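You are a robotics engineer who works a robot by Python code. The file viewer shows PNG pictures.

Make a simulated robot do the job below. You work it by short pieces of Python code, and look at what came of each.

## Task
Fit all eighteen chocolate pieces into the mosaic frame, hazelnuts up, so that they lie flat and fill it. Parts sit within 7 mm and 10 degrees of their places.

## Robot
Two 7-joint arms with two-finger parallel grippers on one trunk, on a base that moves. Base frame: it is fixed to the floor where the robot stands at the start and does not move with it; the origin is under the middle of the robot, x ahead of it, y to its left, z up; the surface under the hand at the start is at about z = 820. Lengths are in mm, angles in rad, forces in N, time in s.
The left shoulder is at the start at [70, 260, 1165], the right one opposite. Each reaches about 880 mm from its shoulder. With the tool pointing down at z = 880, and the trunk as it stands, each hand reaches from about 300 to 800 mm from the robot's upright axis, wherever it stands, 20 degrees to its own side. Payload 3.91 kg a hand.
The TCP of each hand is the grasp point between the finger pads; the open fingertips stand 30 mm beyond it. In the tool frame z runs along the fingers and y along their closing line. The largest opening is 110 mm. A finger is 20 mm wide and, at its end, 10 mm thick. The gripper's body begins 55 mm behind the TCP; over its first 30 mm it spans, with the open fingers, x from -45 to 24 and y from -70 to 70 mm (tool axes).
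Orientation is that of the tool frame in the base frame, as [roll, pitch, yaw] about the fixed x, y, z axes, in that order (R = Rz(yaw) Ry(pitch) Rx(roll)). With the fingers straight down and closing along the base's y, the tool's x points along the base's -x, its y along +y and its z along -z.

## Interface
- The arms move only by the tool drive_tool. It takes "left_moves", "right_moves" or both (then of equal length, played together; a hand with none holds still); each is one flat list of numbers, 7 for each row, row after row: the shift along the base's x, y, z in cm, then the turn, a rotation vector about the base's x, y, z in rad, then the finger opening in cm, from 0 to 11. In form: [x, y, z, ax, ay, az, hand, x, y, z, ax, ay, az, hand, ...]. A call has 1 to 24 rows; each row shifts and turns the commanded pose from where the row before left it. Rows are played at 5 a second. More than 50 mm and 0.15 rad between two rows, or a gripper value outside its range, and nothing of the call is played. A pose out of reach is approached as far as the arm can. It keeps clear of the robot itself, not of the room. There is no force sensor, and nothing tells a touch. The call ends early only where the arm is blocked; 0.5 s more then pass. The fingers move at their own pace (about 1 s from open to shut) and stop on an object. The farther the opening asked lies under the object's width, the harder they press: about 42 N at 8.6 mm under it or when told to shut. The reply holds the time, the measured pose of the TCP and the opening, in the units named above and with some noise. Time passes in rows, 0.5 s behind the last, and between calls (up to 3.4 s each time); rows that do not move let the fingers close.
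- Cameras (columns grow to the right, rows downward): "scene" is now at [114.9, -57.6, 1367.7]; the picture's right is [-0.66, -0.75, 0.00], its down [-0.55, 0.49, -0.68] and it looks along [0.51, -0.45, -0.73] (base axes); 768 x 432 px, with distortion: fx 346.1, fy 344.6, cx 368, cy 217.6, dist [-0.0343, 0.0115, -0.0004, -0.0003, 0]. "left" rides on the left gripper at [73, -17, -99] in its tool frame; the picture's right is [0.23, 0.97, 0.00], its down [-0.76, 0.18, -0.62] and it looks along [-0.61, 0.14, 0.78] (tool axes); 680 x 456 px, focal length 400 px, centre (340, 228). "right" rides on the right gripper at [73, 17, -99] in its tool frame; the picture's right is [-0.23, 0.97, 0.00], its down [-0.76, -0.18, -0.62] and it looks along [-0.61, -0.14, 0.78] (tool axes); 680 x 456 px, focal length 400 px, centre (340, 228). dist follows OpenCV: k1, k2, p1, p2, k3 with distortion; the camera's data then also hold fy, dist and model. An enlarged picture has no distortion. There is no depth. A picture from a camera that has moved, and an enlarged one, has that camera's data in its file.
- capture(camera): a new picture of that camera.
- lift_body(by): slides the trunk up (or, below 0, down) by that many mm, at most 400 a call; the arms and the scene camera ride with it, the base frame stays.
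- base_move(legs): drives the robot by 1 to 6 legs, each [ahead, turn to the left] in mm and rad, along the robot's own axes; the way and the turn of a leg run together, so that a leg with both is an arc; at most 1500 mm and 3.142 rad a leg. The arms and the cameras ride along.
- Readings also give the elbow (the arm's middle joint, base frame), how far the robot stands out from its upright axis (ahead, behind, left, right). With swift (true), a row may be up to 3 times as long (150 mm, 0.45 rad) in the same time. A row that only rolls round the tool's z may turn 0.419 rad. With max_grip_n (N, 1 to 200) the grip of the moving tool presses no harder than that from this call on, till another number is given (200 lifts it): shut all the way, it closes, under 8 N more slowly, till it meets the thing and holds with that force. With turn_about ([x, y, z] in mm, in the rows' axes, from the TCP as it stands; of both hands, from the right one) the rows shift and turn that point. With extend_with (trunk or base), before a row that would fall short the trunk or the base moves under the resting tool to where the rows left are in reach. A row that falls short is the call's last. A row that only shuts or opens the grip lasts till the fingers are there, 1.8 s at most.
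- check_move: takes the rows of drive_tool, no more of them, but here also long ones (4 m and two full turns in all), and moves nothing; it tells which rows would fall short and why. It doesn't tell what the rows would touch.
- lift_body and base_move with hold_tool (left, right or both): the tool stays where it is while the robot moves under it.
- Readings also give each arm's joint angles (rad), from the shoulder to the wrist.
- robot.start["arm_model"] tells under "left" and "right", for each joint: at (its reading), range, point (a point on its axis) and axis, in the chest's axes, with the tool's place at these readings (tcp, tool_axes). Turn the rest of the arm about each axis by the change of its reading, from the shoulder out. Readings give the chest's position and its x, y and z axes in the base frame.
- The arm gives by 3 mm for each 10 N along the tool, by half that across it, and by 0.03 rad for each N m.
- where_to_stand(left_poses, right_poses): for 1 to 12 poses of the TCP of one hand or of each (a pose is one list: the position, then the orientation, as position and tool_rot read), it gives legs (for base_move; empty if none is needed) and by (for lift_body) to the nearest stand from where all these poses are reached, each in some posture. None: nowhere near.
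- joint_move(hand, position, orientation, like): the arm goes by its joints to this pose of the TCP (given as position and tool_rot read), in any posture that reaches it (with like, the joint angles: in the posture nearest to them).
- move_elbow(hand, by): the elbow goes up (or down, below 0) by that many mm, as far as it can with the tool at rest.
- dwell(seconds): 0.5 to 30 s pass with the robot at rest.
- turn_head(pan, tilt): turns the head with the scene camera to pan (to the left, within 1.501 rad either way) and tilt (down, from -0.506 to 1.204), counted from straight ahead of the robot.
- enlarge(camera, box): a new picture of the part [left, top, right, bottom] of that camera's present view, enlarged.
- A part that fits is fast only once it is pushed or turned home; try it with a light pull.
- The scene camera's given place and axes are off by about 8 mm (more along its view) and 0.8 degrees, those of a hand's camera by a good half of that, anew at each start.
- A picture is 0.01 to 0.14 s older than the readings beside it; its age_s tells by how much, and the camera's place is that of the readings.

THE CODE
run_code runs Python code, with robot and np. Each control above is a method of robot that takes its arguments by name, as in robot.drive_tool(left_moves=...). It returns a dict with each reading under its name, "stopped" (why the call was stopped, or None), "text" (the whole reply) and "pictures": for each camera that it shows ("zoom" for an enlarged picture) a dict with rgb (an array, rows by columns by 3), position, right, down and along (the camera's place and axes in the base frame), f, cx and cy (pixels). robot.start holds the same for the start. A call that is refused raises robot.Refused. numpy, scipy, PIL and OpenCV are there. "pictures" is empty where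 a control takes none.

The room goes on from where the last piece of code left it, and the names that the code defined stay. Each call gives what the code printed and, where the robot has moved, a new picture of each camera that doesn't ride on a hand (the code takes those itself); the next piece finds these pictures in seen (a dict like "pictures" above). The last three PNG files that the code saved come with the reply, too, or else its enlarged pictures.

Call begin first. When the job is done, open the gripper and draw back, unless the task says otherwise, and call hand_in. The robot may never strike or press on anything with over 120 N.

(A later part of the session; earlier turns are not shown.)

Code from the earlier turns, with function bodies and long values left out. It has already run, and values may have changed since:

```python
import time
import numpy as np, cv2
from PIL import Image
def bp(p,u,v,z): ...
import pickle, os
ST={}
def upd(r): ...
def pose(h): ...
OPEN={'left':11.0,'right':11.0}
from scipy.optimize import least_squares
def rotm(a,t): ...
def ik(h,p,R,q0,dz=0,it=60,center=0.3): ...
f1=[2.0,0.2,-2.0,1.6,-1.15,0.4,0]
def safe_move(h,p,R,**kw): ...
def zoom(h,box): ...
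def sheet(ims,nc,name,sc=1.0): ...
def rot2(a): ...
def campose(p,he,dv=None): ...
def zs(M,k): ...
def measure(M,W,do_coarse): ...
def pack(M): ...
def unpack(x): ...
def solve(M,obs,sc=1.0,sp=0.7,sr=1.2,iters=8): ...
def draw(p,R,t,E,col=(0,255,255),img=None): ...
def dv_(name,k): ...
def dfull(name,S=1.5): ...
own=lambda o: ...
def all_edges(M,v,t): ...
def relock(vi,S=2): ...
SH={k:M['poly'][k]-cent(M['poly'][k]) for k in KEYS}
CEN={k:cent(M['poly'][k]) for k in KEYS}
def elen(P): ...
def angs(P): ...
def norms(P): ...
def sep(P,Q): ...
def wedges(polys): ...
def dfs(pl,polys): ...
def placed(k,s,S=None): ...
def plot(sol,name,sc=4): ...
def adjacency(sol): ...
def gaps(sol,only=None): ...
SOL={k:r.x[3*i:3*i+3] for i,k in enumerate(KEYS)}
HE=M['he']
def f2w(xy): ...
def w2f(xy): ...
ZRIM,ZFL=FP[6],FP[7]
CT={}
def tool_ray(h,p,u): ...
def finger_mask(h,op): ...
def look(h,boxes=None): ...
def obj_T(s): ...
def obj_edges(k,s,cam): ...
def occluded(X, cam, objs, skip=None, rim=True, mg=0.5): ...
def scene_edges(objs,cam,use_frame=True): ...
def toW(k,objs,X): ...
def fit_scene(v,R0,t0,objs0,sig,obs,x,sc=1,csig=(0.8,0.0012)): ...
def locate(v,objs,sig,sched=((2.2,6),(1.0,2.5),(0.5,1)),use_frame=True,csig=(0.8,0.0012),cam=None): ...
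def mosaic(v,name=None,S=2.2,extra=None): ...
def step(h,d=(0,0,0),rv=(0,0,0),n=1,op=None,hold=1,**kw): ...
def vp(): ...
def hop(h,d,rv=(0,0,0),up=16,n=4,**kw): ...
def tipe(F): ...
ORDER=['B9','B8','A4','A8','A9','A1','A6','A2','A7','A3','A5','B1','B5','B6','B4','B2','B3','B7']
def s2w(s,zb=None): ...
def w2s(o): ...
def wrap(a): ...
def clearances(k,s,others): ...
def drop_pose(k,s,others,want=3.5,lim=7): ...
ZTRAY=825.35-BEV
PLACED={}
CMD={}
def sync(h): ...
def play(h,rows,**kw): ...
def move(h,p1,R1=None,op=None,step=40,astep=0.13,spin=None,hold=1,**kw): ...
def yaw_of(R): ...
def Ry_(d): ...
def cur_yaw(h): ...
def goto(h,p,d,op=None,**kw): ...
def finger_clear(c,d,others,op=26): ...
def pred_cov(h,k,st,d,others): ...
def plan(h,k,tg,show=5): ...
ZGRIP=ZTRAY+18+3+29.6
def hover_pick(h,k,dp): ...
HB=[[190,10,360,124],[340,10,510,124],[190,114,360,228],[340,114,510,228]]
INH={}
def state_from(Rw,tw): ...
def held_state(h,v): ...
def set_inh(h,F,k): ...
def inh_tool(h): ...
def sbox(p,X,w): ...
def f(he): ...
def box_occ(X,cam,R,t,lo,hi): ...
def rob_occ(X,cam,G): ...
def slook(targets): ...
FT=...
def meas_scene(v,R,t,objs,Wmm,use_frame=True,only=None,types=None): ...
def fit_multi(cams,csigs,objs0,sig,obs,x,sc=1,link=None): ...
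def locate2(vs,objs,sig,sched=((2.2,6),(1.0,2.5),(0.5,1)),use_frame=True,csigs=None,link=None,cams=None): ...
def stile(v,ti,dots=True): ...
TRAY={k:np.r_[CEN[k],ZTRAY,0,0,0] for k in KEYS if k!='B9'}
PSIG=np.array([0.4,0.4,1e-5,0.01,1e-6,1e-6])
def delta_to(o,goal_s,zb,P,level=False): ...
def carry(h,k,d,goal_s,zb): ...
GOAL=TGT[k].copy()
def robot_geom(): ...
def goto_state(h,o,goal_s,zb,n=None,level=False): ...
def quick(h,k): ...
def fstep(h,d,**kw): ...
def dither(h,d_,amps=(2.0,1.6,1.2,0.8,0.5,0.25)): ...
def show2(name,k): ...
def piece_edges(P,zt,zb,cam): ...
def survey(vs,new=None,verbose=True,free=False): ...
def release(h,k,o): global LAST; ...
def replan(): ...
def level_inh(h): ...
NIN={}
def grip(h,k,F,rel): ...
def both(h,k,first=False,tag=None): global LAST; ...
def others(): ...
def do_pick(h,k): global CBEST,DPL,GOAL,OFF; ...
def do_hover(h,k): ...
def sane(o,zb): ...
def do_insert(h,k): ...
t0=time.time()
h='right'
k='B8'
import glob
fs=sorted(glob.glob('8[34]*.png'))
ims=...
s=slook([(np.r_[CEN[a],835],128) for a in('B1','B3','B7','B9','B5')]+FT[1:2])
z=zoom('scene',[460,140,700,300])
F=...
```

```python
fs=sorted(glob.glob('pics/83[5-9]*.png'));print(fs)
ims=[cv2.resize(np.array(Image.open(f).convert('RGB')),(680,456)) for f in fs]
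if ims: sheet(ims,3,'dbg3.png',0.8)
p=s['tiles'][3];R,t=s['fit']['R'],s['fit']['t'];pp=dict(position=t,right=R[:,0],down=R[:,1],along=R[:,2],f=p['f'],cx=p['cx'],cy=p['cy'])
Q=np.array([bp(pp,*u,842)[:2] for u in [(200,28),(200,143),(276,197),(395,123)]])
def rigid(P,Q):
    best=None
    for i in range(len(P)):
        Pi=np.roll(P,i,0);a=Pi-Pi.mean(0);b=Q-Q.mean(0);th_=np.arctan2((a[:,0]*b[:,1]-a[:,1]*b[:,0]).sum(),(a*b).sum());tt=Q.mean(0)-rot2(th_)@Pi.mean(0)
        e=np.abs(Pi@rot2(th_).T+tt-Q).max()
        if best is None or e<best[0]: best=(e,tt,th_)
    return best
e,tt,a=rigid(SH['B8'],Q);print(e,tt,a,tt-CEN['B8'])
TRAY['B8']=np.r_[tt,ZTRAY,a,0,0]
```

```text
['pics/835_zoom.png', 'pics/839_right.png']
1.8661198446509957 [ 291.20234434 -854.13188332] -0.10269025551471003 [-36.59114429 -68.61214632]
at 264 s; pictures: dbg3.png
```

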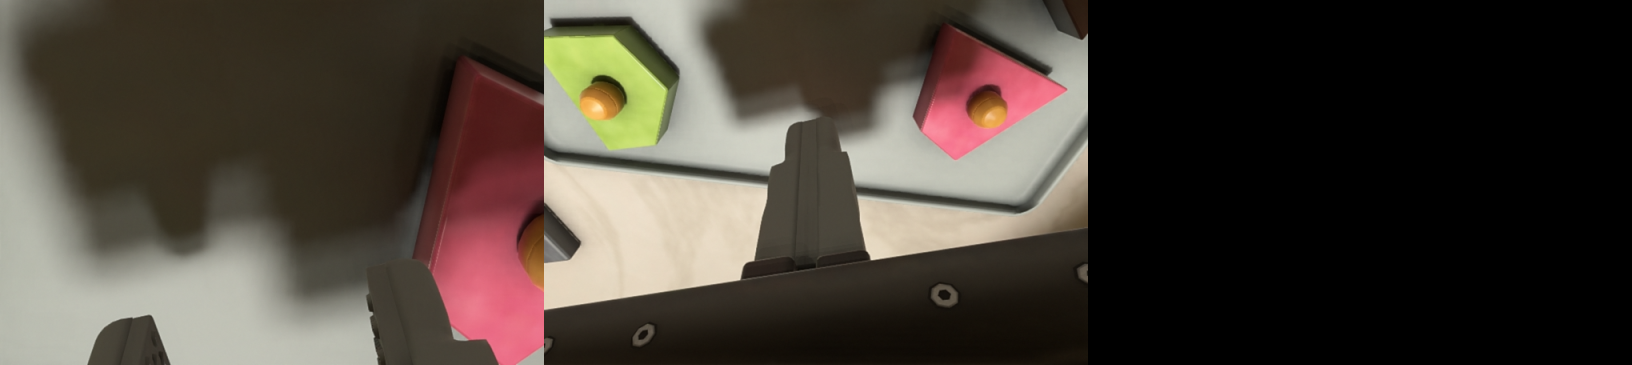

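```python
def plan(h,k,tg,show=5):
    st=s2w(tg,ZFL+14);turn=wrap(st[3]-TRAY[k][3]);out=[]
    Pp=np.r_[TRAY[k][:2],876];Pq=np.r_[st[:2],890]
    qp=ik(h,Pp,Ry_(0),f1)[0][6];qq=ik(h,Pq,Ry_(0),f1)[0][6]
    oth={l:o for l,o in PLACED.items() if l!=k};ot={l:o for l,o in TRAY.items() if l!=k and l not in PLACED}
    for d in np.arange(-2.75,2.76,0.25):
        if abs(qq-d)>2.55: continue
        dp=min([d-turn+2*np.pi*n for n in(-1,0,1)],key=lambda x:abs(qp-x))
        if abs(qp-dp)>2.55: continue
        fc=finger_clear(st[:2],d,oth)
        if fc<3 or finger_clear(Pp[:2],dp,ot,36)<4: continue
        sd=pred_cov(h,k,st,d,oth)
        out.append((np.linalg.norm(sd*[1,1,0.5,1])+0.15/fc+0.005*abs(qp-dp),d,dp,fc,sd))
    out.sort(key=lambda x:x[0])
    for o in out[:show]: print('  d %.2f pick %.2f fingerclear %.1f'%o[1:4],o[4].round(2))
    return out[0][1],out[0][2]
def see_pick(h,k):
    v=look(h,[[200,10,480,198]]);global HV;HV=v
    try: F=locate2([v],{k:TRAY[k]},{k:np.array([4,4,0.5,0.05,1e-6,1e-6])},sched=((3,8),(1.2,2.5),(0.5,1)),use_frame=False)
    except Exception as ex: mosaic(v,'hv.png',1.5);raise RuntimeError('piece not found')
    o=F['objs'][k];rel=F['Rt'].T@(o[:3]-F['P']);good=[x for x in F['obs'] if np.abs(x['e']).mean()<0.3 and x['s']>0.06]
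    print('over',k,'moved',(o-TRAY[k])[:4].round(2),'in tool',rel.round(2),'n',len(F['obs']),len(good))
    if len(set(x['i'] for x in good))<3: mosaic(v,'hv.png',1.5);raise RuntimeError('piece not found')
    return v,F,rel
def hover_pick(h,k,dp):
    p=CMD[h][0]
    if p[2]<945: move(h,np.r_[p[:2],960],hold=0)
    goto(h,np.r_[TRAY[k][:2],960],dp,op=3.6,hold=1)
    move(h,np.r_[TRAY[k][:2],ZGRIP+27],step=20,hold=3)
    return see_pick(h,k)
t0=time.time();h='right';k='B8'
do_pick(h,k);do_hover(h,k);show2('p5.png',k);print(time.time()-t0)
```

```text
goal-nominal [-0.37 -0.35 -0.  ] drop off [3.  3.5 0. ] clear 3.68
  d 2.00 pick -0.13 fingerclear 6.6 [0.13 0.25 0.32 0.08]
over B8 moved [-0.93  0.48 -0.29 -0.01] in tool [-1.34 -0.28 77.28] n 5 5
held B8 open 13.6 pos in tool [-4.700e-01 -4.000e-02  5.218e+01] axis [ 0.002  0.003 -1.   ] yaw -0.113 n 9 res 0.05
hover B8: err [1.74 6.22] -0.1deg zb 25.5 tilt [-0.001  0.001] sd [0.09 0.1  0.12] res [0.1  0.18] n [7, 7] slip [-0.1  0.1 -0.3] gaps {'wl': 2.7}
align B8: err [3.6  2.24] 0.4deg zb 21.5 tilt [0.    0.001] sd [0.09 0.1  0.12] res [0.09 0.19] n [7, 7] slip [-0.   0.  -0.1] gaps {'wl': 4.4, 'B9': 2.1}
62.53064012527466
at 280 s; pictures: scene, p5.png
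```

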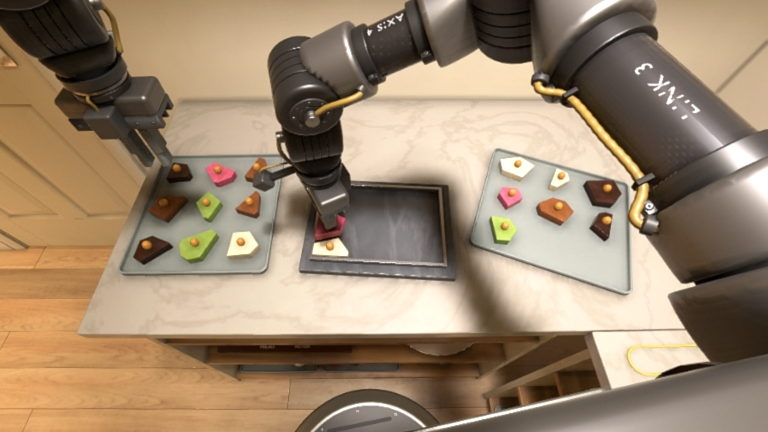

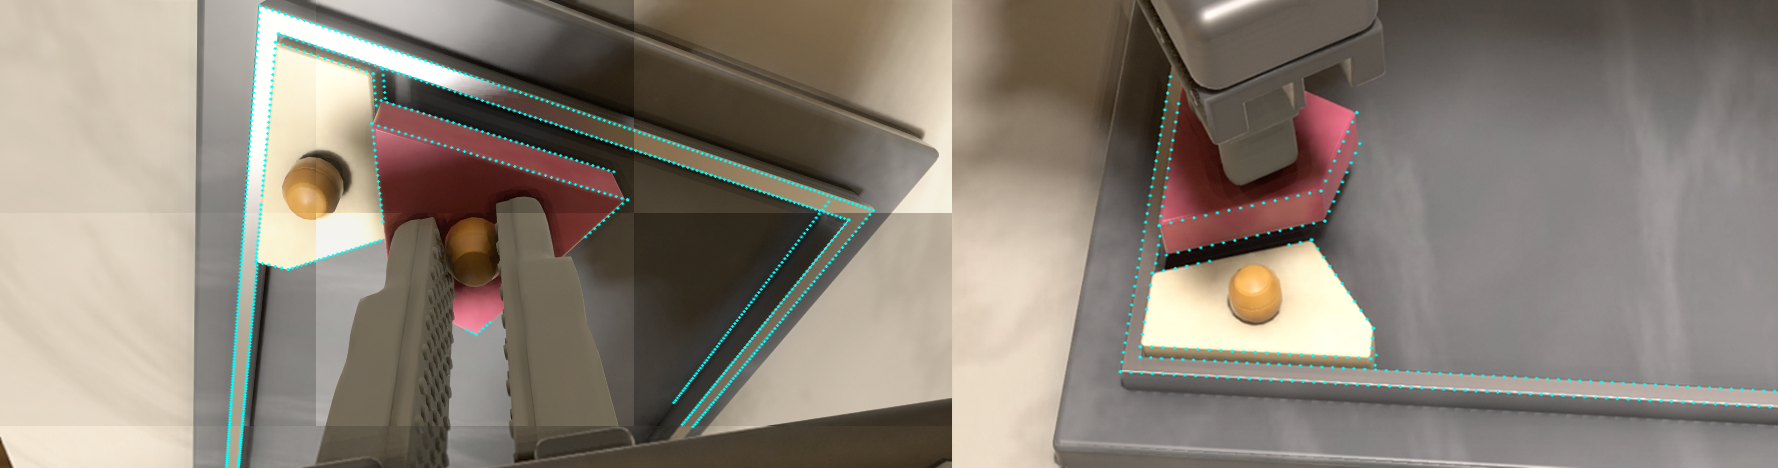

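```python
o=do_insert(h,k);release(h,k,o);show2('p6.png',k)
```

```text
enter B8: err [4.   3.77] 0.4deg zb 14.7 tilt [-0.001  0.001] sd [0.09 0.09 0.12] res [0.1 0.2] n [7, 7] slip [-0.   0.  -0.1] gaps {'wl': 4.7, 'B9': 3.4}
down B8: err [2.87 3.35] -0.0deg zb 2.4 tilt [ 0. -0.] sd [0.09 0.09 0.11] res [0.05 0.15] n [6, 7] slip [ 0.  -0.1 -0.2] gaps {'wl': 3.8, 'B9': 3.5}
slid B8: err [0.14 0.14] -0.0deg zb 1.7 tilt [-0.001  0.001] sd [0.09 0.1  0.12] res [0.05 0.2 ] n [6, 6] slip [-0.1 -0.   0.1] gaps {'wl': 1.1, 'B9': 1.3}
set B8: err [ 0.14 -0.65] -0.0deg zb -0.3 tilt [-0.  0.] sd [0.09 0.1  0.12] res [0.04 0.2 ] n [6, 5] slip [-0.1 -0.   0.1] gaps {'wl': 1.1, 'B9': 0.5}
LIES B8: err [-0.01 -0.5 ] 0.0deg zb -0.4 sd [0.07 0.08 0.12] res [0.03 0.17] n [5, 8] gaps {'wl': 0.9, 'B9': 0.8}
at 287 s; pictures: scene, p6.png
```

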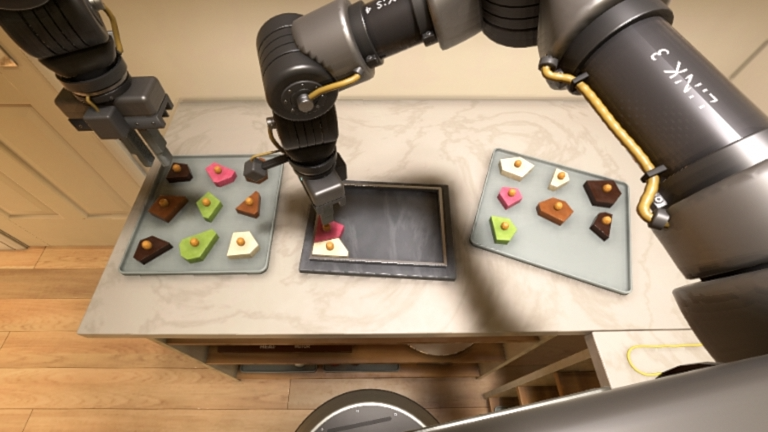

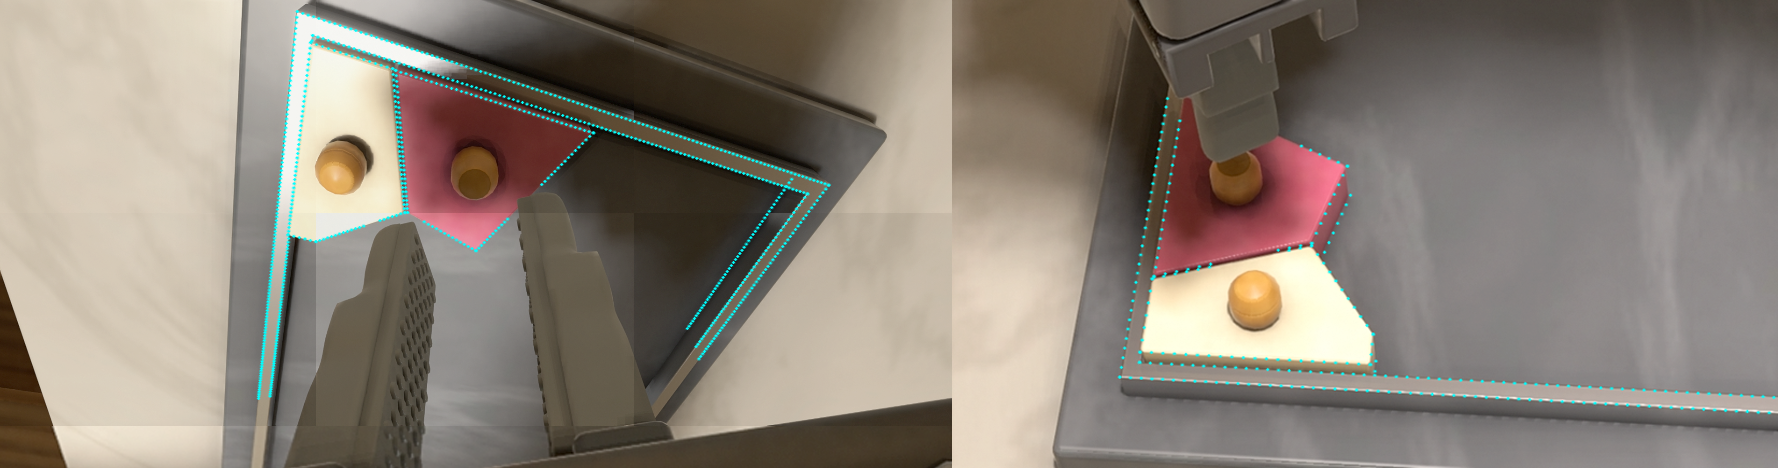

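```python
move('right',np.r_[CMD['right'][0][:2],1000],step=25,hold=0)
goto('right',[445,-660,1040],0.3,op=2.4)
print(ST['right_elbow'],ST['left_elbow'],ST['left_position'])
r=upd(robot.base_move(legs=[[0,-0.3]]));print(r['stopped'],ST['robot x, y, heading'],ST['right_position'],ST['right_elbow'],ST['left_position'],ST['chest position'])
sync('left');sync('right')
upd(robot.turn_head(pan=float(-0.416-ST['robot x, y, heading'][2]),tilt=0.98));upd(robot.dwell(seconds=1))
s=slook(FT+[(np.r_[CEN[a],835],128) for a in('A9','A8')])
F=locate2([s],{**PLACED,**{a:TRAY[a] for a in TRAY if a[0]=='A'}},{},sched=((4,10),(2,5),(1,2),(0.5,1)),csigs=[(3,0.004)]);print(F['dt'],F['dr'],len(F['obs']),np.median([np.abs(q['e']).mean() for q in F['obs']]))
sheet([stile(s,i) for i in(0,3,4,5)],2,'s3.png')
```

```text
[284.1, -829.3, 1365.2] [503.7, 23.5, 1388.8] [620.5, -180.3, 1060.9]
None [39.8, -288.6, -0.519] [317.0, -763.4, 1038.0] [113.2, -877.2, 1364.2] [627.9, -356.9, 1059.5] [42.6, -289.4, 1235.5]
[-0.39763469 -0.3750721  -0.10486832] [ 5.61489647e-04 -4.01963796e-04 -9.55843619e-06] 91 0.1548321700389195
at 296 s; pictures: scene, s3.png
```

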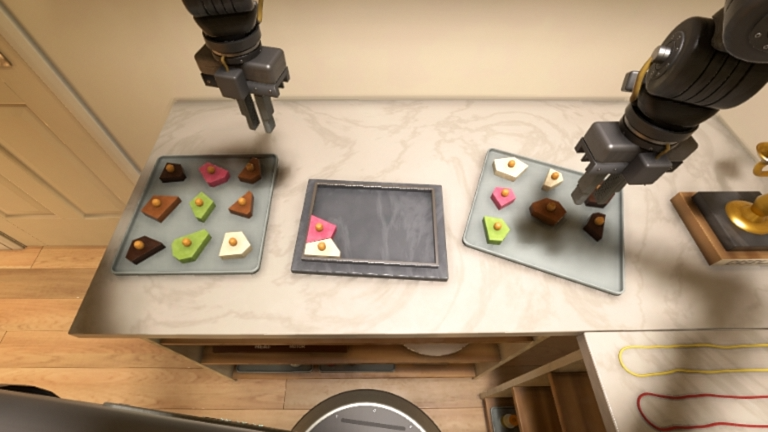

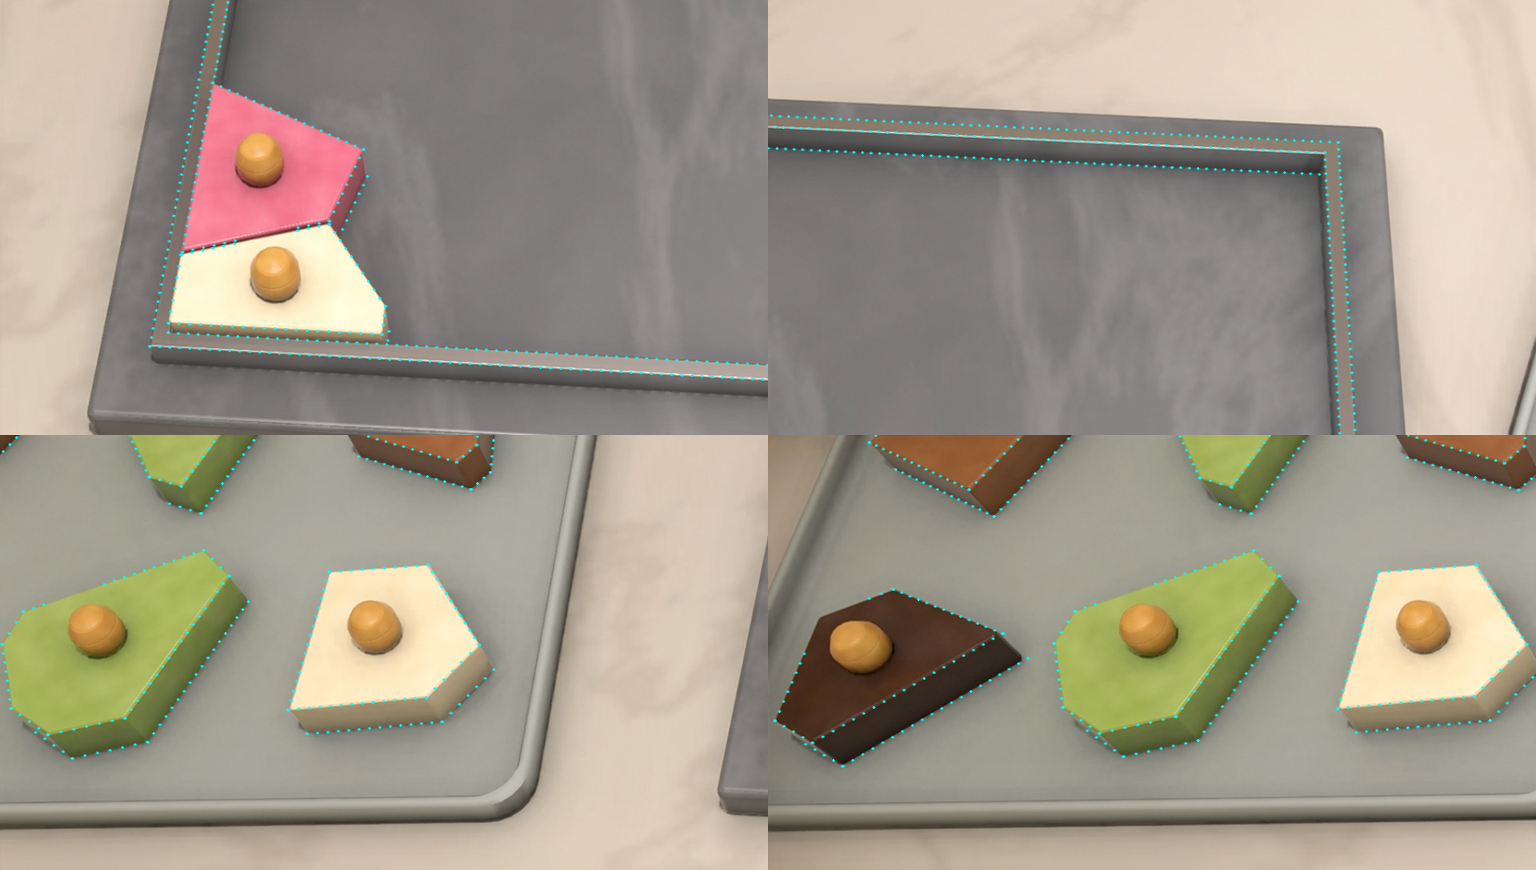

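```python
h='left';k='A4'
do_pick(h,k);do_hover(h,k);show2('p7.png',k);print(ST['left_joint angles'])
```

```text
goal-nominal [-0.33 -0.06  0.  ] drop off [ 2.5 -2.   0. ] clear 3.52
  d -1.25 pick 1.51 fingerclear 50.6 [0.13 0.2  0.29 0.13]
over A4 moved [-1.03 -0.75 -0.05  0.  ] in tool [ 0.92  0.91 78.05] n 6 6
held A4 open 13.9 pos in tool [ 1.20e-01 -2.00e-02  5.17e+01] axis [-0.     0.001 -1.   ] yaw 0.002 n 12 res 0.1
hover A4: err [ 2.69 -1.55] -0.2deg zb 23.0 tilt [-0.001  0.002] sd [0.1  0.13 0.2 ] res [0.08 0.12] n [6, 4] slip [0.  0.1 0.1] gaps {'wl': 3.7, 'wf': 3.0}
align A4: err [ 2.48 -2.47] -0.1deg zb 22.7 tilt [-0.001  0.003] sd [0.1  0.12 0.18] res [0.07 0.1 ] n [6, 5] slip [0. 0. 0.] gaps {'wl': 3.5, 'wf': 4.0}
[1.796, 0.215, -2.225, 1.59, -0.958, 0.211, -1.292]
at 313 s; pictures: scene, p7.png
```

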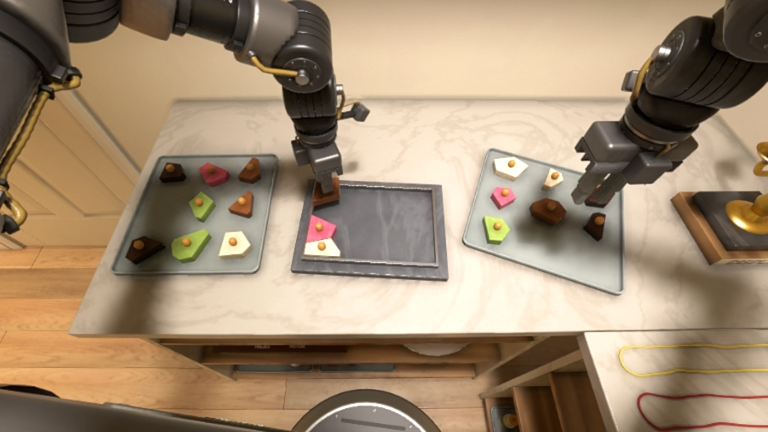

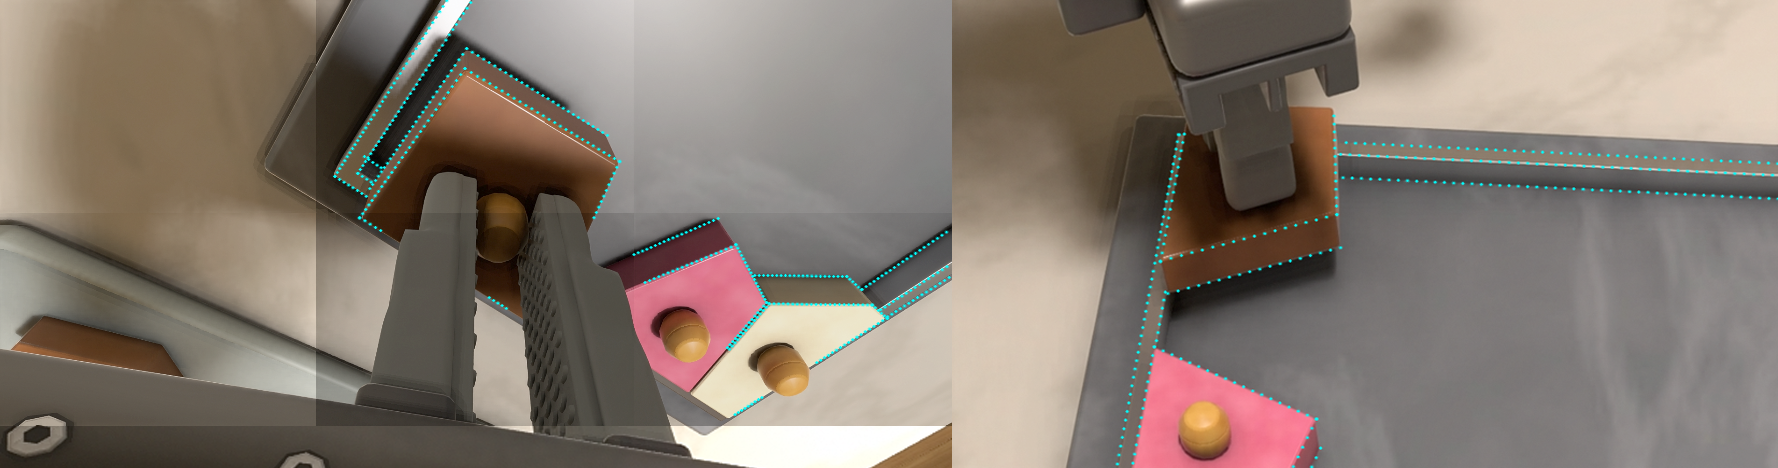

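```python
o=do_insert(h,k);release(h,k,o);show2('q1.png',k)
def run(h,k):
    print('=====',k);do_pick(h,k);do_hover(h,k);o=do_insert(h,k);release(h,k,o);show2('done_%s.png'%k,k)
run('left','A8')
```

```text
enter A4: err [ 1.49 -1.38] -0.1deg zb 14.7 tilt [-0.002  0.002] sd [0.1  0.12 0.18] res [0.07 0.09] n [6, 6] slip [-0.   0.   0.1] gaps {'wl': 2.5, 'wf': 2.9}
down A4: err [ 3.81 -1.56] -0.2deg zb 1.8 tilt [-0.002  0.   ] sd [0.09 0.12 0.18] res [0.11 0.17] n [6, 8] slip [-0.  -0.  -0.1] gaps {'wl': 4.8, 'wf': 3.0}
slid A4: err [ 0.28 -1.18] 0.3deg zb 0.9 tilt [-0.001  0.001] sd [0.09 0.12 0.17] res [0.07 0.2 ] n [6, 7] slip [0.  0.  0.1] gaps {'wl': 1.2, 'wf': 2.6}
trim A4: err [-0.27  0.03] -0.0deg zb 1.3 tilt [-0.002  0.004] sd [0.11 0.13 0.17] res [0.05 0.16] n [5, 7] slip [0.  0.  0.1] gaps {'wl': 0.8, 'wf': 1.5}
set A4: err [-0.21  0.97] -0.1deg zb 0.0 tilt [-0.001  0.002] sd [0.1  0.13 0.17] res [0.05 0.18] n [5, 7] slip [ 0.2 -0.1 -0.3] gaps {'wl': 0.8, 'wf': 0.5}
LIES A4: err [-0.1   0.31] -0.3deg zb 0.0 sd [0.08 0.08 0.12] res [0.05 0.09] n [6, 8] gaps {'wl': 0.8, 'wf': 1.1}
===== A8
goal-nominal [-0.75 -0.2  -0.  ] drop off [5. 0. 0.] clear 3.62
  d -0.25 pick -2.50 fingerclear 23.1 [0.12 0.1  0.18 0.13]
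over A8 moved [ 0.24 -0.32  0.17 -0.  ] in tool [ 0.11  0.37 78.35] n 9 9
held A8 open 13.8 pos in tool [ 0.59  0.36 50.93] axis [ 0.001 -0.002 -1.   ] yaw 0.007 n 12 res 0.08
Traceback (most recent call last):
  File "code58", line 4, in run
    print('=====',k);do_pick(h,k);do_hover(h,k);o=do_insert(h,k);release(h,k,o);show2('done_%s.png'%k,k)
                                  ~~~~~~~~^^^^^
  File "code50", line 65, in do_hover
    carry(h,k,DPL,GOAL+OFF,ZFL+25);o,cl=both(h,k,True,'hover')
    ~~~~~^^^^^^^^^^^^^^^^^^^^^^^^^
  File "code44", line 29, in carry
    goto(h,np.r_[P[:2],962],d,step=35)
    ~~~~^^^^^^^^^^^^^^^^^^^^^^^^^^^^^^
  File "code40", line 41, in goto
    if 'fall short' in c['text']: raise RuntimeError(c['text'])
                                  ^^^^^^^^^^^^^^^^^^^^^^^^^^^^^
RuntimeError: left hand would fall short: row 1 (row 1: joint 3, 7 at its end (1 is at the shoulder); short by 262.0 mm and 3.752 rad; another posture of the arm reaches the last pose; with extend_with the robot looks for a place from which the rows are in reach)
at 332 s; pictures: scene, q1.png
```

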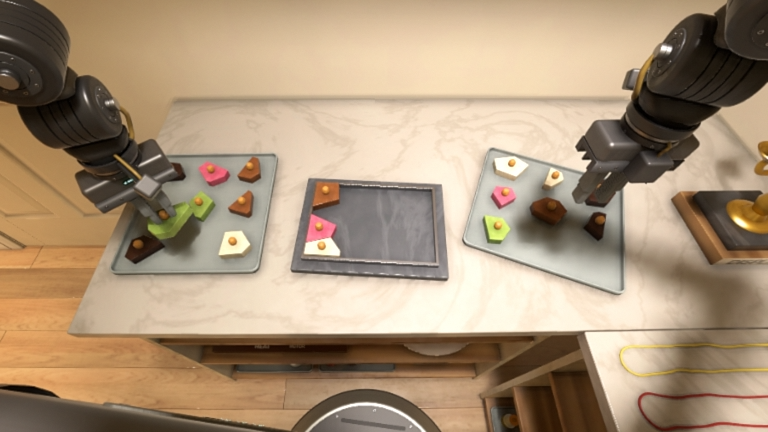

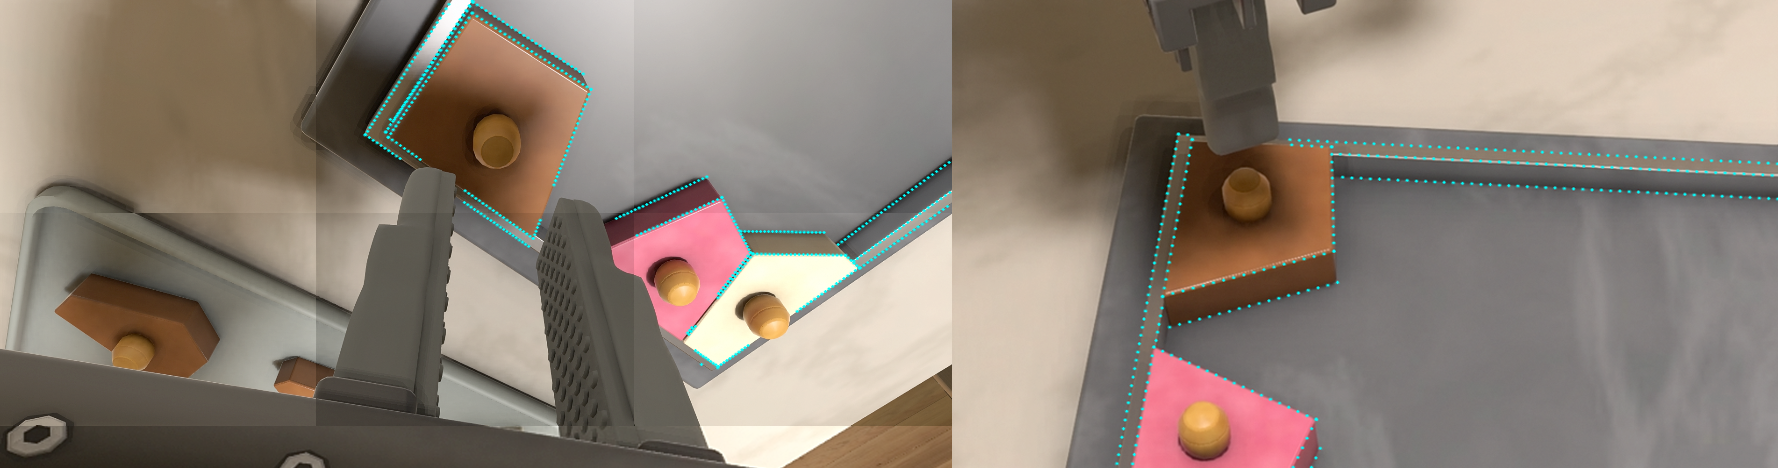

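```python
print(ST['left_joint angles'],ST['left_elbow'])
SG={'left':1,'right':-1}
def cur_yaw(h):
    q=ST[h+'_joint angles'];d=yaw_of(pose(h)[1]);g_=SG[h]*(q[6]+0.4)
    return d+2*np.pi*round((g_-d)/(2*np.pi))
def plan(h,k,tg,show=5):
    st=s2w(tg,ZFL+14);turn=wrap(st[3]-TRAY[k][3]);out=[];sg=SG[h]
    Pp=np.r_[TRAY[k][:2],876];Pq=np.r_[st[:2],890]
    qp=ik(h,Pp,Ry_(0),f1)[0][6];qq=ik(h,Pq,Ry_(0),f1)[0][6]
    oth={l:o for l,o in PLACED.items() if l!=k};ot={l:o for l,o in TRAY.items() if l!=k and l not in PLACED}
    for d in np.arange(-2.75,2.76,0.25):
        if abs(qq+sg*d)>2.5: continue
        dp=min([d-turn+2*np.pi*n for n in(-1,0,1)],key=lambda x:abs(qp+sg*x))
        if abs(qp+sg*dp)>2.5: continue
        fc=finger_clear(st[:2],d,oth)
        if fc<3 or finger_clear(Pp[:2],dp,ot,36)<4: continue
        sd=pred_cov(h,k,st,d,oth)
        out.append((np.linalg.norm(sd*[1,1,0.5,1])+0.15/fc+0.005*abs(qp+sg*dp),d,dp,fc,sd))
    out.sort(key=lambda x:x[0])
    for o in out[:show]: print('  d %.2f pick %.2f fingerclear %.1f'%o[1:4],o[4].round(2))
    return out[0][1],out[0][2]
h='left';k='A8';print(cur_yaw(h))
do_hover(h,k);show2('q2.png',k);print(ST['left_joint angles'])
```

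```text
[1.953, 1.026, -2.136, 2.18, -1.267, 0.026, -2.808] [564.6, 69.4, 1298.6]
-2.501
   neighbour B8 shifted [ 0.464  0.017 -0.   ]
   neighbour A4 shifted [ 0.455  0.077 -0.   ]
hover A8: err [ 4.91 -0.61] -0.0deg zb 24.6 tilt [-0.002  0.006] sd [0.12 0.09 0.15] res [0.1  0.16] n [7, 25] slip [ 0.   0.1 -0.5] gaps {'wl': 5.7, 'B8': 2.9, 'A4': 4.5}
align A8: err [4.84 0.87] -0.3deg zb 21.4 tilt [0.001 0.005] sd [0.12 0.08 0.14] res [0.12 0.13] n [6, 27] slip [-0.1 -0.   0. ] gaps {'wl': 5.7, 'B8': 4.1, 'A4': 3.1}
[1.669, 0.262, -1.972, 1.707, -1.185, 0.044, -0.223]
at 338 s; pictures: scene, q2.png
```

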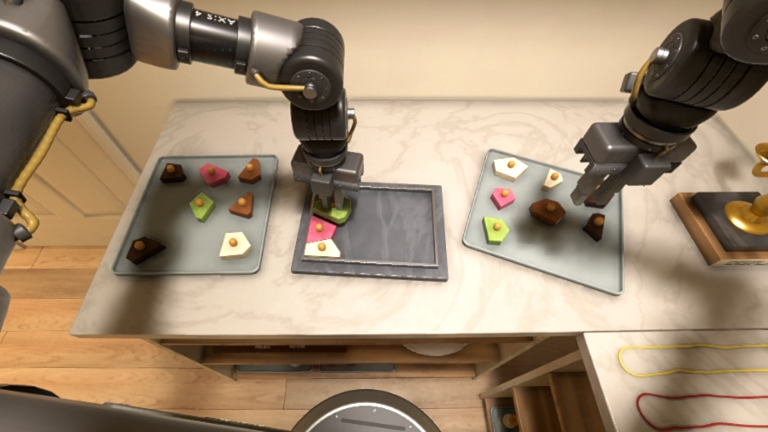

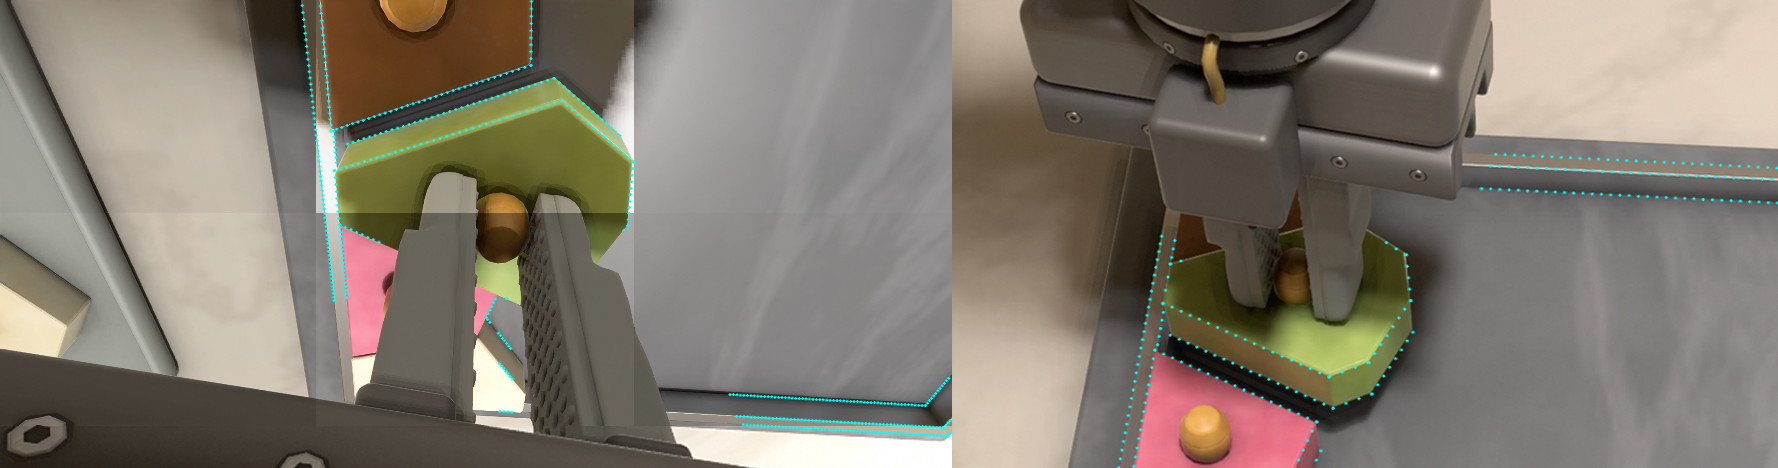

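```python
o=do_insert(h,k);release(h,k,o);show2('done_A8.png',k)
run('left','A9');run('left','A1')
```

```text
enter A8: err [5.54 1.55] -0.1deg zb 13.4 tilt [0.001 0.003] sd [0.13 0.09 0.14] res [0.13 0.1 ] n [7, 26] slip [ 0.1 -0.2 -0.2] gaps {'B8': 5.0, 'A4': 2.8}
down A8: err [4.64 1.05] 0.1deg zb 2.8 tilt [-0.     0.003] sd [0.14 0.09 0.15] res [0.16 0.11] n [6, 24] slip [-0.  -0.1 -0.1] gaps {'wl': 5.4, 'B8': 4.3, 'A4': 3.0}
slid A8: err [1.11 0.27] 0.0deg zb 1.3 tilt [0.002 0.001] sd [0.15 0.1  0.15] res [0.13 0.21] n [6, 24] slip [ 0.2 -0.1 -0.3] gaps {'wl': 1.9, 'B8': 2.1, 'A4': 2.3}
trim A8: err [ 0.46 -0.18] 0.1deg zb 2.0 tilt [-0.002  0.005] sd [0.16 0.1  0.17] res [0.13 0.21] n [6, 22] slip [-0.1  0.3 -0.2] gaps {'wl': 1.2, 'B8': 1.4, 'A4': 2.5}
set A8: err [0.53 0.23] -0.0deg zb -0.1 tilt [0.001 0.002] sd [0.15 0.1  0.16] res [0.08 0.2 ] n [6, 23] slip [ 0.1 -0.  -0.1] gaps {'wl': 1.3, 'B8': 1.8, 'A4': 2.2}
LIES A8: err [0.51 0.41] -0.0deg zb -0.1 sd [0.1  0.07 0.09] res [0.05 0.12] n [7, 30] gaps {'wl': 1.3, 'B8': 2.0, 'A4': 1.9}
===== A9
goal-nominal [-0.55  0.03 -0.  ] drop off [ 6.5 -2.   0. ] clear 2.88
  d -0.50 pick 1.11 fingerclear 14.7 [0.15 0.15 0.23 0.09]
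over A9 moved [ 0.35 -0.08  0.17 -0.  ] in tool [-0.56  0.18 78.  ] n 6 6
held A9 open 13.8 pos in tool [-0.4   0.27 51.23] axis [ 0.     0.002 -1.   ] yaw -0.015 n 10 res 0.04
   neighbour A4 shifted [-0.524  0.604  0.003]
hover A9: err [ 6.95 -1.49] 0.3deg zb 25.4 tilt [-0.001  0.001] sd [0.11 0.09 0.14] res [0.1  0.09] n [5, 14] slip [ 0.4 -0.2 -0.6] gaps {'wf': 2.6, 'A8': 3.6}
align A9: err [ 7.07 -1.25] 0.2deg zb 21.9 tilt [-0.     0.003] sd [0.11 0.09 0.13] res [0.1  0.09] n [5, 14] slip [ 0.1 -0.  -0.1] gaps {'wf': 2.4, 'A8': 3.9}
enter A9: err [ 6.04 -2.31] -0.6deg zb 12.0 tilt [-0.001 -0.001] sd [0.11 0.09 0.14] res [0.06 0.11] n [5, 14] slip [ 0. -0. -0.] gaps {'wf': 3.2, 'A8': 2.4}
down A9: err [ 7.25 -1.35] 0.0deg zb 2.8 tilt [-0.001 -0.   ] sd [0.12 0.09 0.14] res [0.05 0.13] n [4, 18] slip [ 0.1 -0.  -0.1] gaps {'wf': 2.5, 'A8': 3.9}
slid A9: err [-0.21 -0.07] 0.5deg zb 2.7 tilt [ 0.    -0.006] sd [0.12 0.09 0.14] res [0.1  0.11] n [5, 13] slip [ 0.1 -0.1 -0.6] gaps {'wf': 1.1, 'A4': 1.0, 'A8': 0.9}
set A9: err [0.82 0.4 ] -0.5deg zb 0.0 tilt [0. 0.] sd [0.12 0.09 0.14] res [0.08 0.17] n [4, 14] slip [0.1 0.1 0.2] gaps {'wf': 0.5, 'A4': 2.0, 'A8': 1.8}
LIES A9: err [0.71 0.23] -0.0deg zb 0.1 sd [0.08 0.07 0.12] res [0.06 0.15] n [6, 15] gaps {'wf': 0.9, 'A4': 2.2, 'A8': 1.9}
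===== A1
goal-nominal [-0.81 -0.17 -0.  ] drop off [ 4. -1.  0.] clear 3.68
  d 1.25 pick -1.06 fingerclear 13.4 [0.13 0.21 0.3  0.11]
over A1 moved [ 0.62  0.05 -0.29 -0.  ] in tool [-1.38 -0.82 77.69] n 7 6
held A1 open 13.6 pos in tool [-0.37  0.23 49.39] axis [ 0.004  0.    -1.   ] yaw 0.002 n 12 res 0.13
   neighbour B8 shifted [-0.404  0.095 -0.   ]
   neighbour A9 shifted [ 0.076 -0.428  0.002]
hover A1: err [ 6.01 -0.1 ] -0.1deg zb 25.8 tilt [-0.003  0.005] sd [0.09 0.12 0.17] res [0.12 0.29] n [8, 14] slip [ 0.2 -0.3 -0.2] gaps {'B9': 5.8, 'A8': 4.0}
align A1: err [ 3.1  -1.39] 0.4deg zb 21.8 tilt [-0.003  0.006] sd [0.09 0.12 0.17] res [0.07 0.25] n [7, 13] slip [ 0.1 -0.1 -0.1] gaps {'B9': 2.7, 'B8': 3.9, 'A8': 3.6}
enter A1: err [ 2.97 -0.79] -0.1deg zb 13.4 tilt [-0.003  0.006] sd [0.09 0.12 0.17] res [0.12 0.21] n [7, 11] slip [ 0.3 -0.1 -0.3] gaps {'B9': 3.0, 'B8': 3.8, 'A8': 3.1}
down A1: err [ 4.06 -2.4 ] -0.4deg zb 2.0 tilt [-0.002  0.006] sd [0.09 0.13 0.18] res [0.12 0.18] n [7, 7] slip [ 0.1 -0.  -0.2] gaps {'B9': 2.8, 'B8': 5.3, 'A8': 5.1}
slid A1: err [-0.07  0.12] 0.2deg zb 2.2 tilt [-0.003  0.006] sd [0.1  0.15 0.2 ] res [0.15 0.16] n [6, 6] slip [ 0.2 -0.  -0.3] gaps {'B9': 1.1, 'B8': 0.5, 'A8': 0.9}
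set A1: err [-0.34  0.33] 0.1deg zb 0.5 tilt [-0.003  0.003] sd [0.09 0.13 0.17] res [0.12 0.12] n [6, 7] slip [-0. -0.  0.] gaps {'B9': 1.1, 'B8': 0.1, 'A8': 0.6}
   neighbour A4 shifted [ 0.448 -0.351 -0.001]
LIES A1: err [-0.24  0.44] 0.5deg zb 0.7 sd [0.08 0.1  0.15] res [0.13 0.08] n [7, 10] gaps {'B9': 1.1, 'B8': 0.2, 'A8': 0.3}
at 395 s; pictures: scene, done_A8.png, done_A9.png, done_A1.png
```

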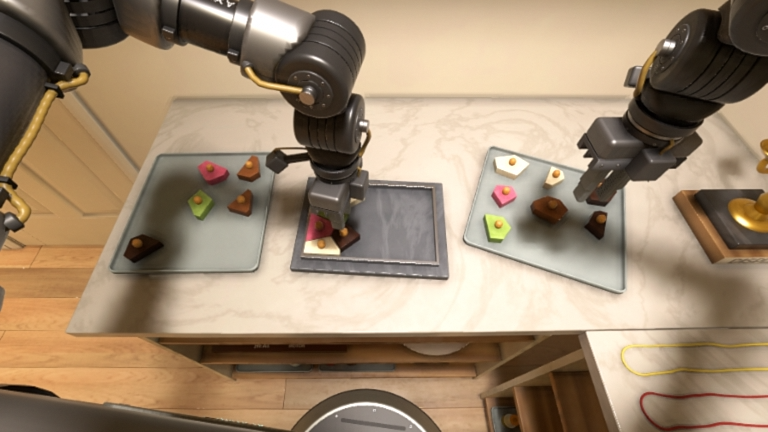

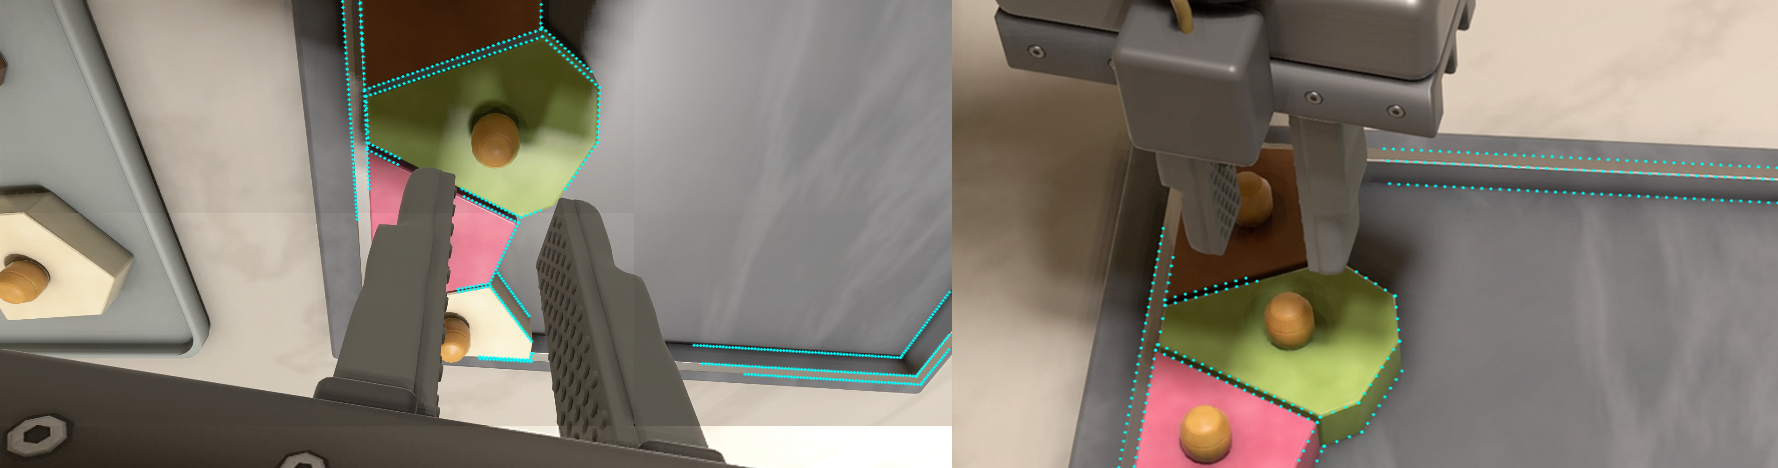

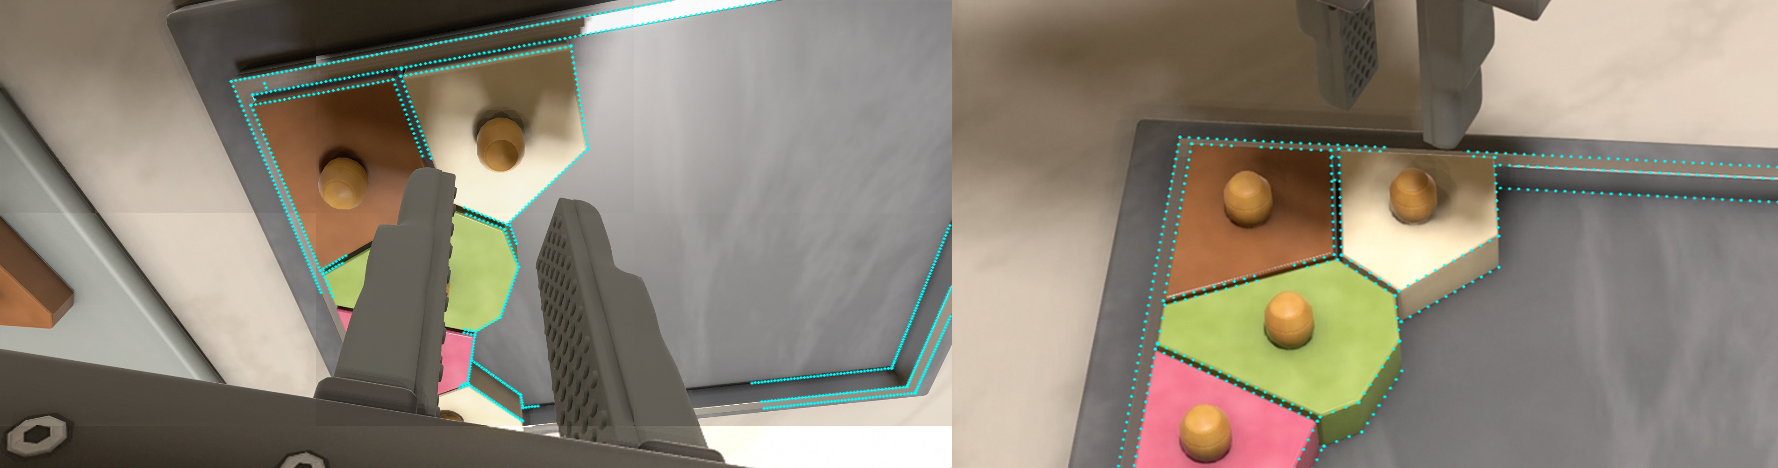

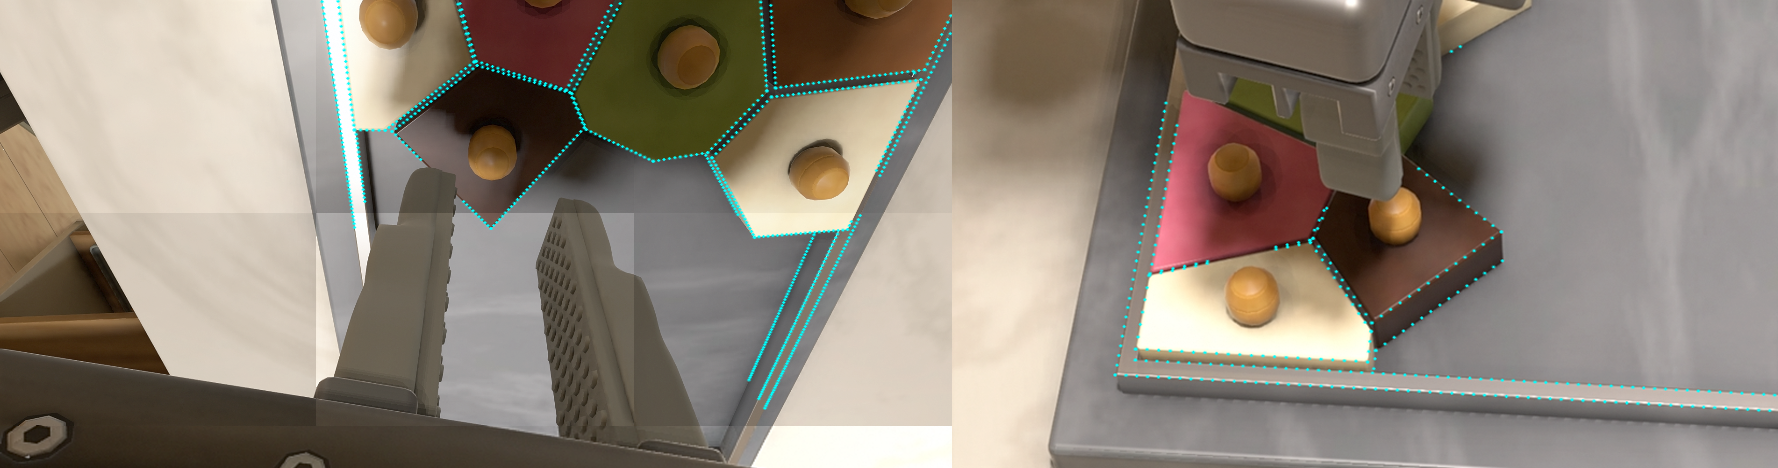

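```python
run('left','A6');run('left','A2');run('left','A7')
```

```text
===== A6
goal-nominal [-1.07  0.2   0.  ] drop off [5. 2. 0.] clear 3.51
  d 0.75 pick -1.41 fingerclear 19.3 [0.16 0.15 0.27 0.09]
over A6 moved [-0.26 -0.67 -0.13  0.  ] in tool [-0.89  0.8  78.86] n 6 5
held A6 open 13.6 pos in tool [-0.68  0.09 50.92] axis [ 0.004  0.004 -1.   ] yaw -0.005 n 12 res 0.05
   neighbour B8 shifted [ 0.357 -0.151 -0.003]
   neighbour A4 shifted [-0.153 -0.315  0.002]
   neighbour A1 shifted [-0.415 -0.293 -0.005]
hover A6: err [4.72 0.97] -0.3deg zb 25.6 tilt [-0.002 -0.   ] sd [0.12 0.11 0.2 ] res [0.21 0.17] n [7, 6] slip [ 0.2  0.  -0.2] gaps {'wn': 2.5, 'B9': 5.3, 'A1': 3.6}
align A6: err [6.17 2.28] 0.3deg zb 19.6 tilt [-0.003 -0.001] sd [0.16 0.12 0.28] res [0.07 0.14] n [7, 2] slip [-0.2  0.1  0.4] gaps {'wn': 3.7, 'A1': 3.5}
   neighbour A1 shifted [-1.366 -0.167  0.002]
enter A6: err [4.71 3.52] -0.1deg zb 15.1 tilt [0.001 0.003] sd [0.13 0.11 0.19] res [0.1  0.13] n [7, 6] slip [ 0.  0. -0.] gaps {'wn': 5.2, 'B9': 5.4, 'A1': 0.6}
   neighbour A8 shifted [ 0.666 -0.433 -0.006]
   neighbour A1 shifted [ 1.195 -0.094 -0.004]
down A6: err [5.65 1.73] -0.1deg zb 0.5 tilt [-0.002  0.001] sd [0.16 0.11 0.27] res [0.08 0.12] n [6, 2] slip [ 0.1  0.  -0. ] gaps {'wn': 3.4, 'A1': 3.5}
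   neighbour A1 shifted [ 0.46  -0.385  0.   ]
slid A6: err [-0.14 -0.43] 0.0deg zb 4.6 tilt [0.001 0.001] sd [0.16 0.11 0.24] res [0.16 0.14] n [5, 4] slip [-0.  -0.1 -0.1] gaps {'wn': 1.1, 'B9': 0.5, 'A1': 1.3}
Traceback (most recent call last):
  File "code61", line 2, in <module>
    run('left','A6');run('left','A2');run('left','A7')
    ~~~^^^^^^^^^^^^^
  File "code58", line 4, in run
    print('=====',k);do_pick(h,k);do_hover(h,k);o=do_insert(h,k);release(h,k,o);show2('done_%s.png'%k,k)
                                                  ~~~~~~~~~^^^^^
  File "code50", line 83, in do_insert
    goto_state(h,o,GOAL+OFF/np.linalg.norm(OFF)*0.4,ZFL+1.8,n=3);o,cl=both(h,k,tag='slid');sane(o,1.8)
                                                                                           ~~~~^^^^^^^
  File "code50", line 75, in sane
    assert abs(o[2]-ZFL-zb)<2.6 and np.abs(v['slip']).max()<1.3 and v['rs'][0]<0.3,'check piece'
           ^^^^^^^^^^^^^^^^^^^^^^^^^^^^^^^^^^^^^^^^^^^^^^^^^^^^^^^^^^^^^^^^^^^^^^^
AssertionError: check piece
at 418 s; pictures: scene, 1532_zoom.png, 1533_zoom.png, 1534_zoom.png
```

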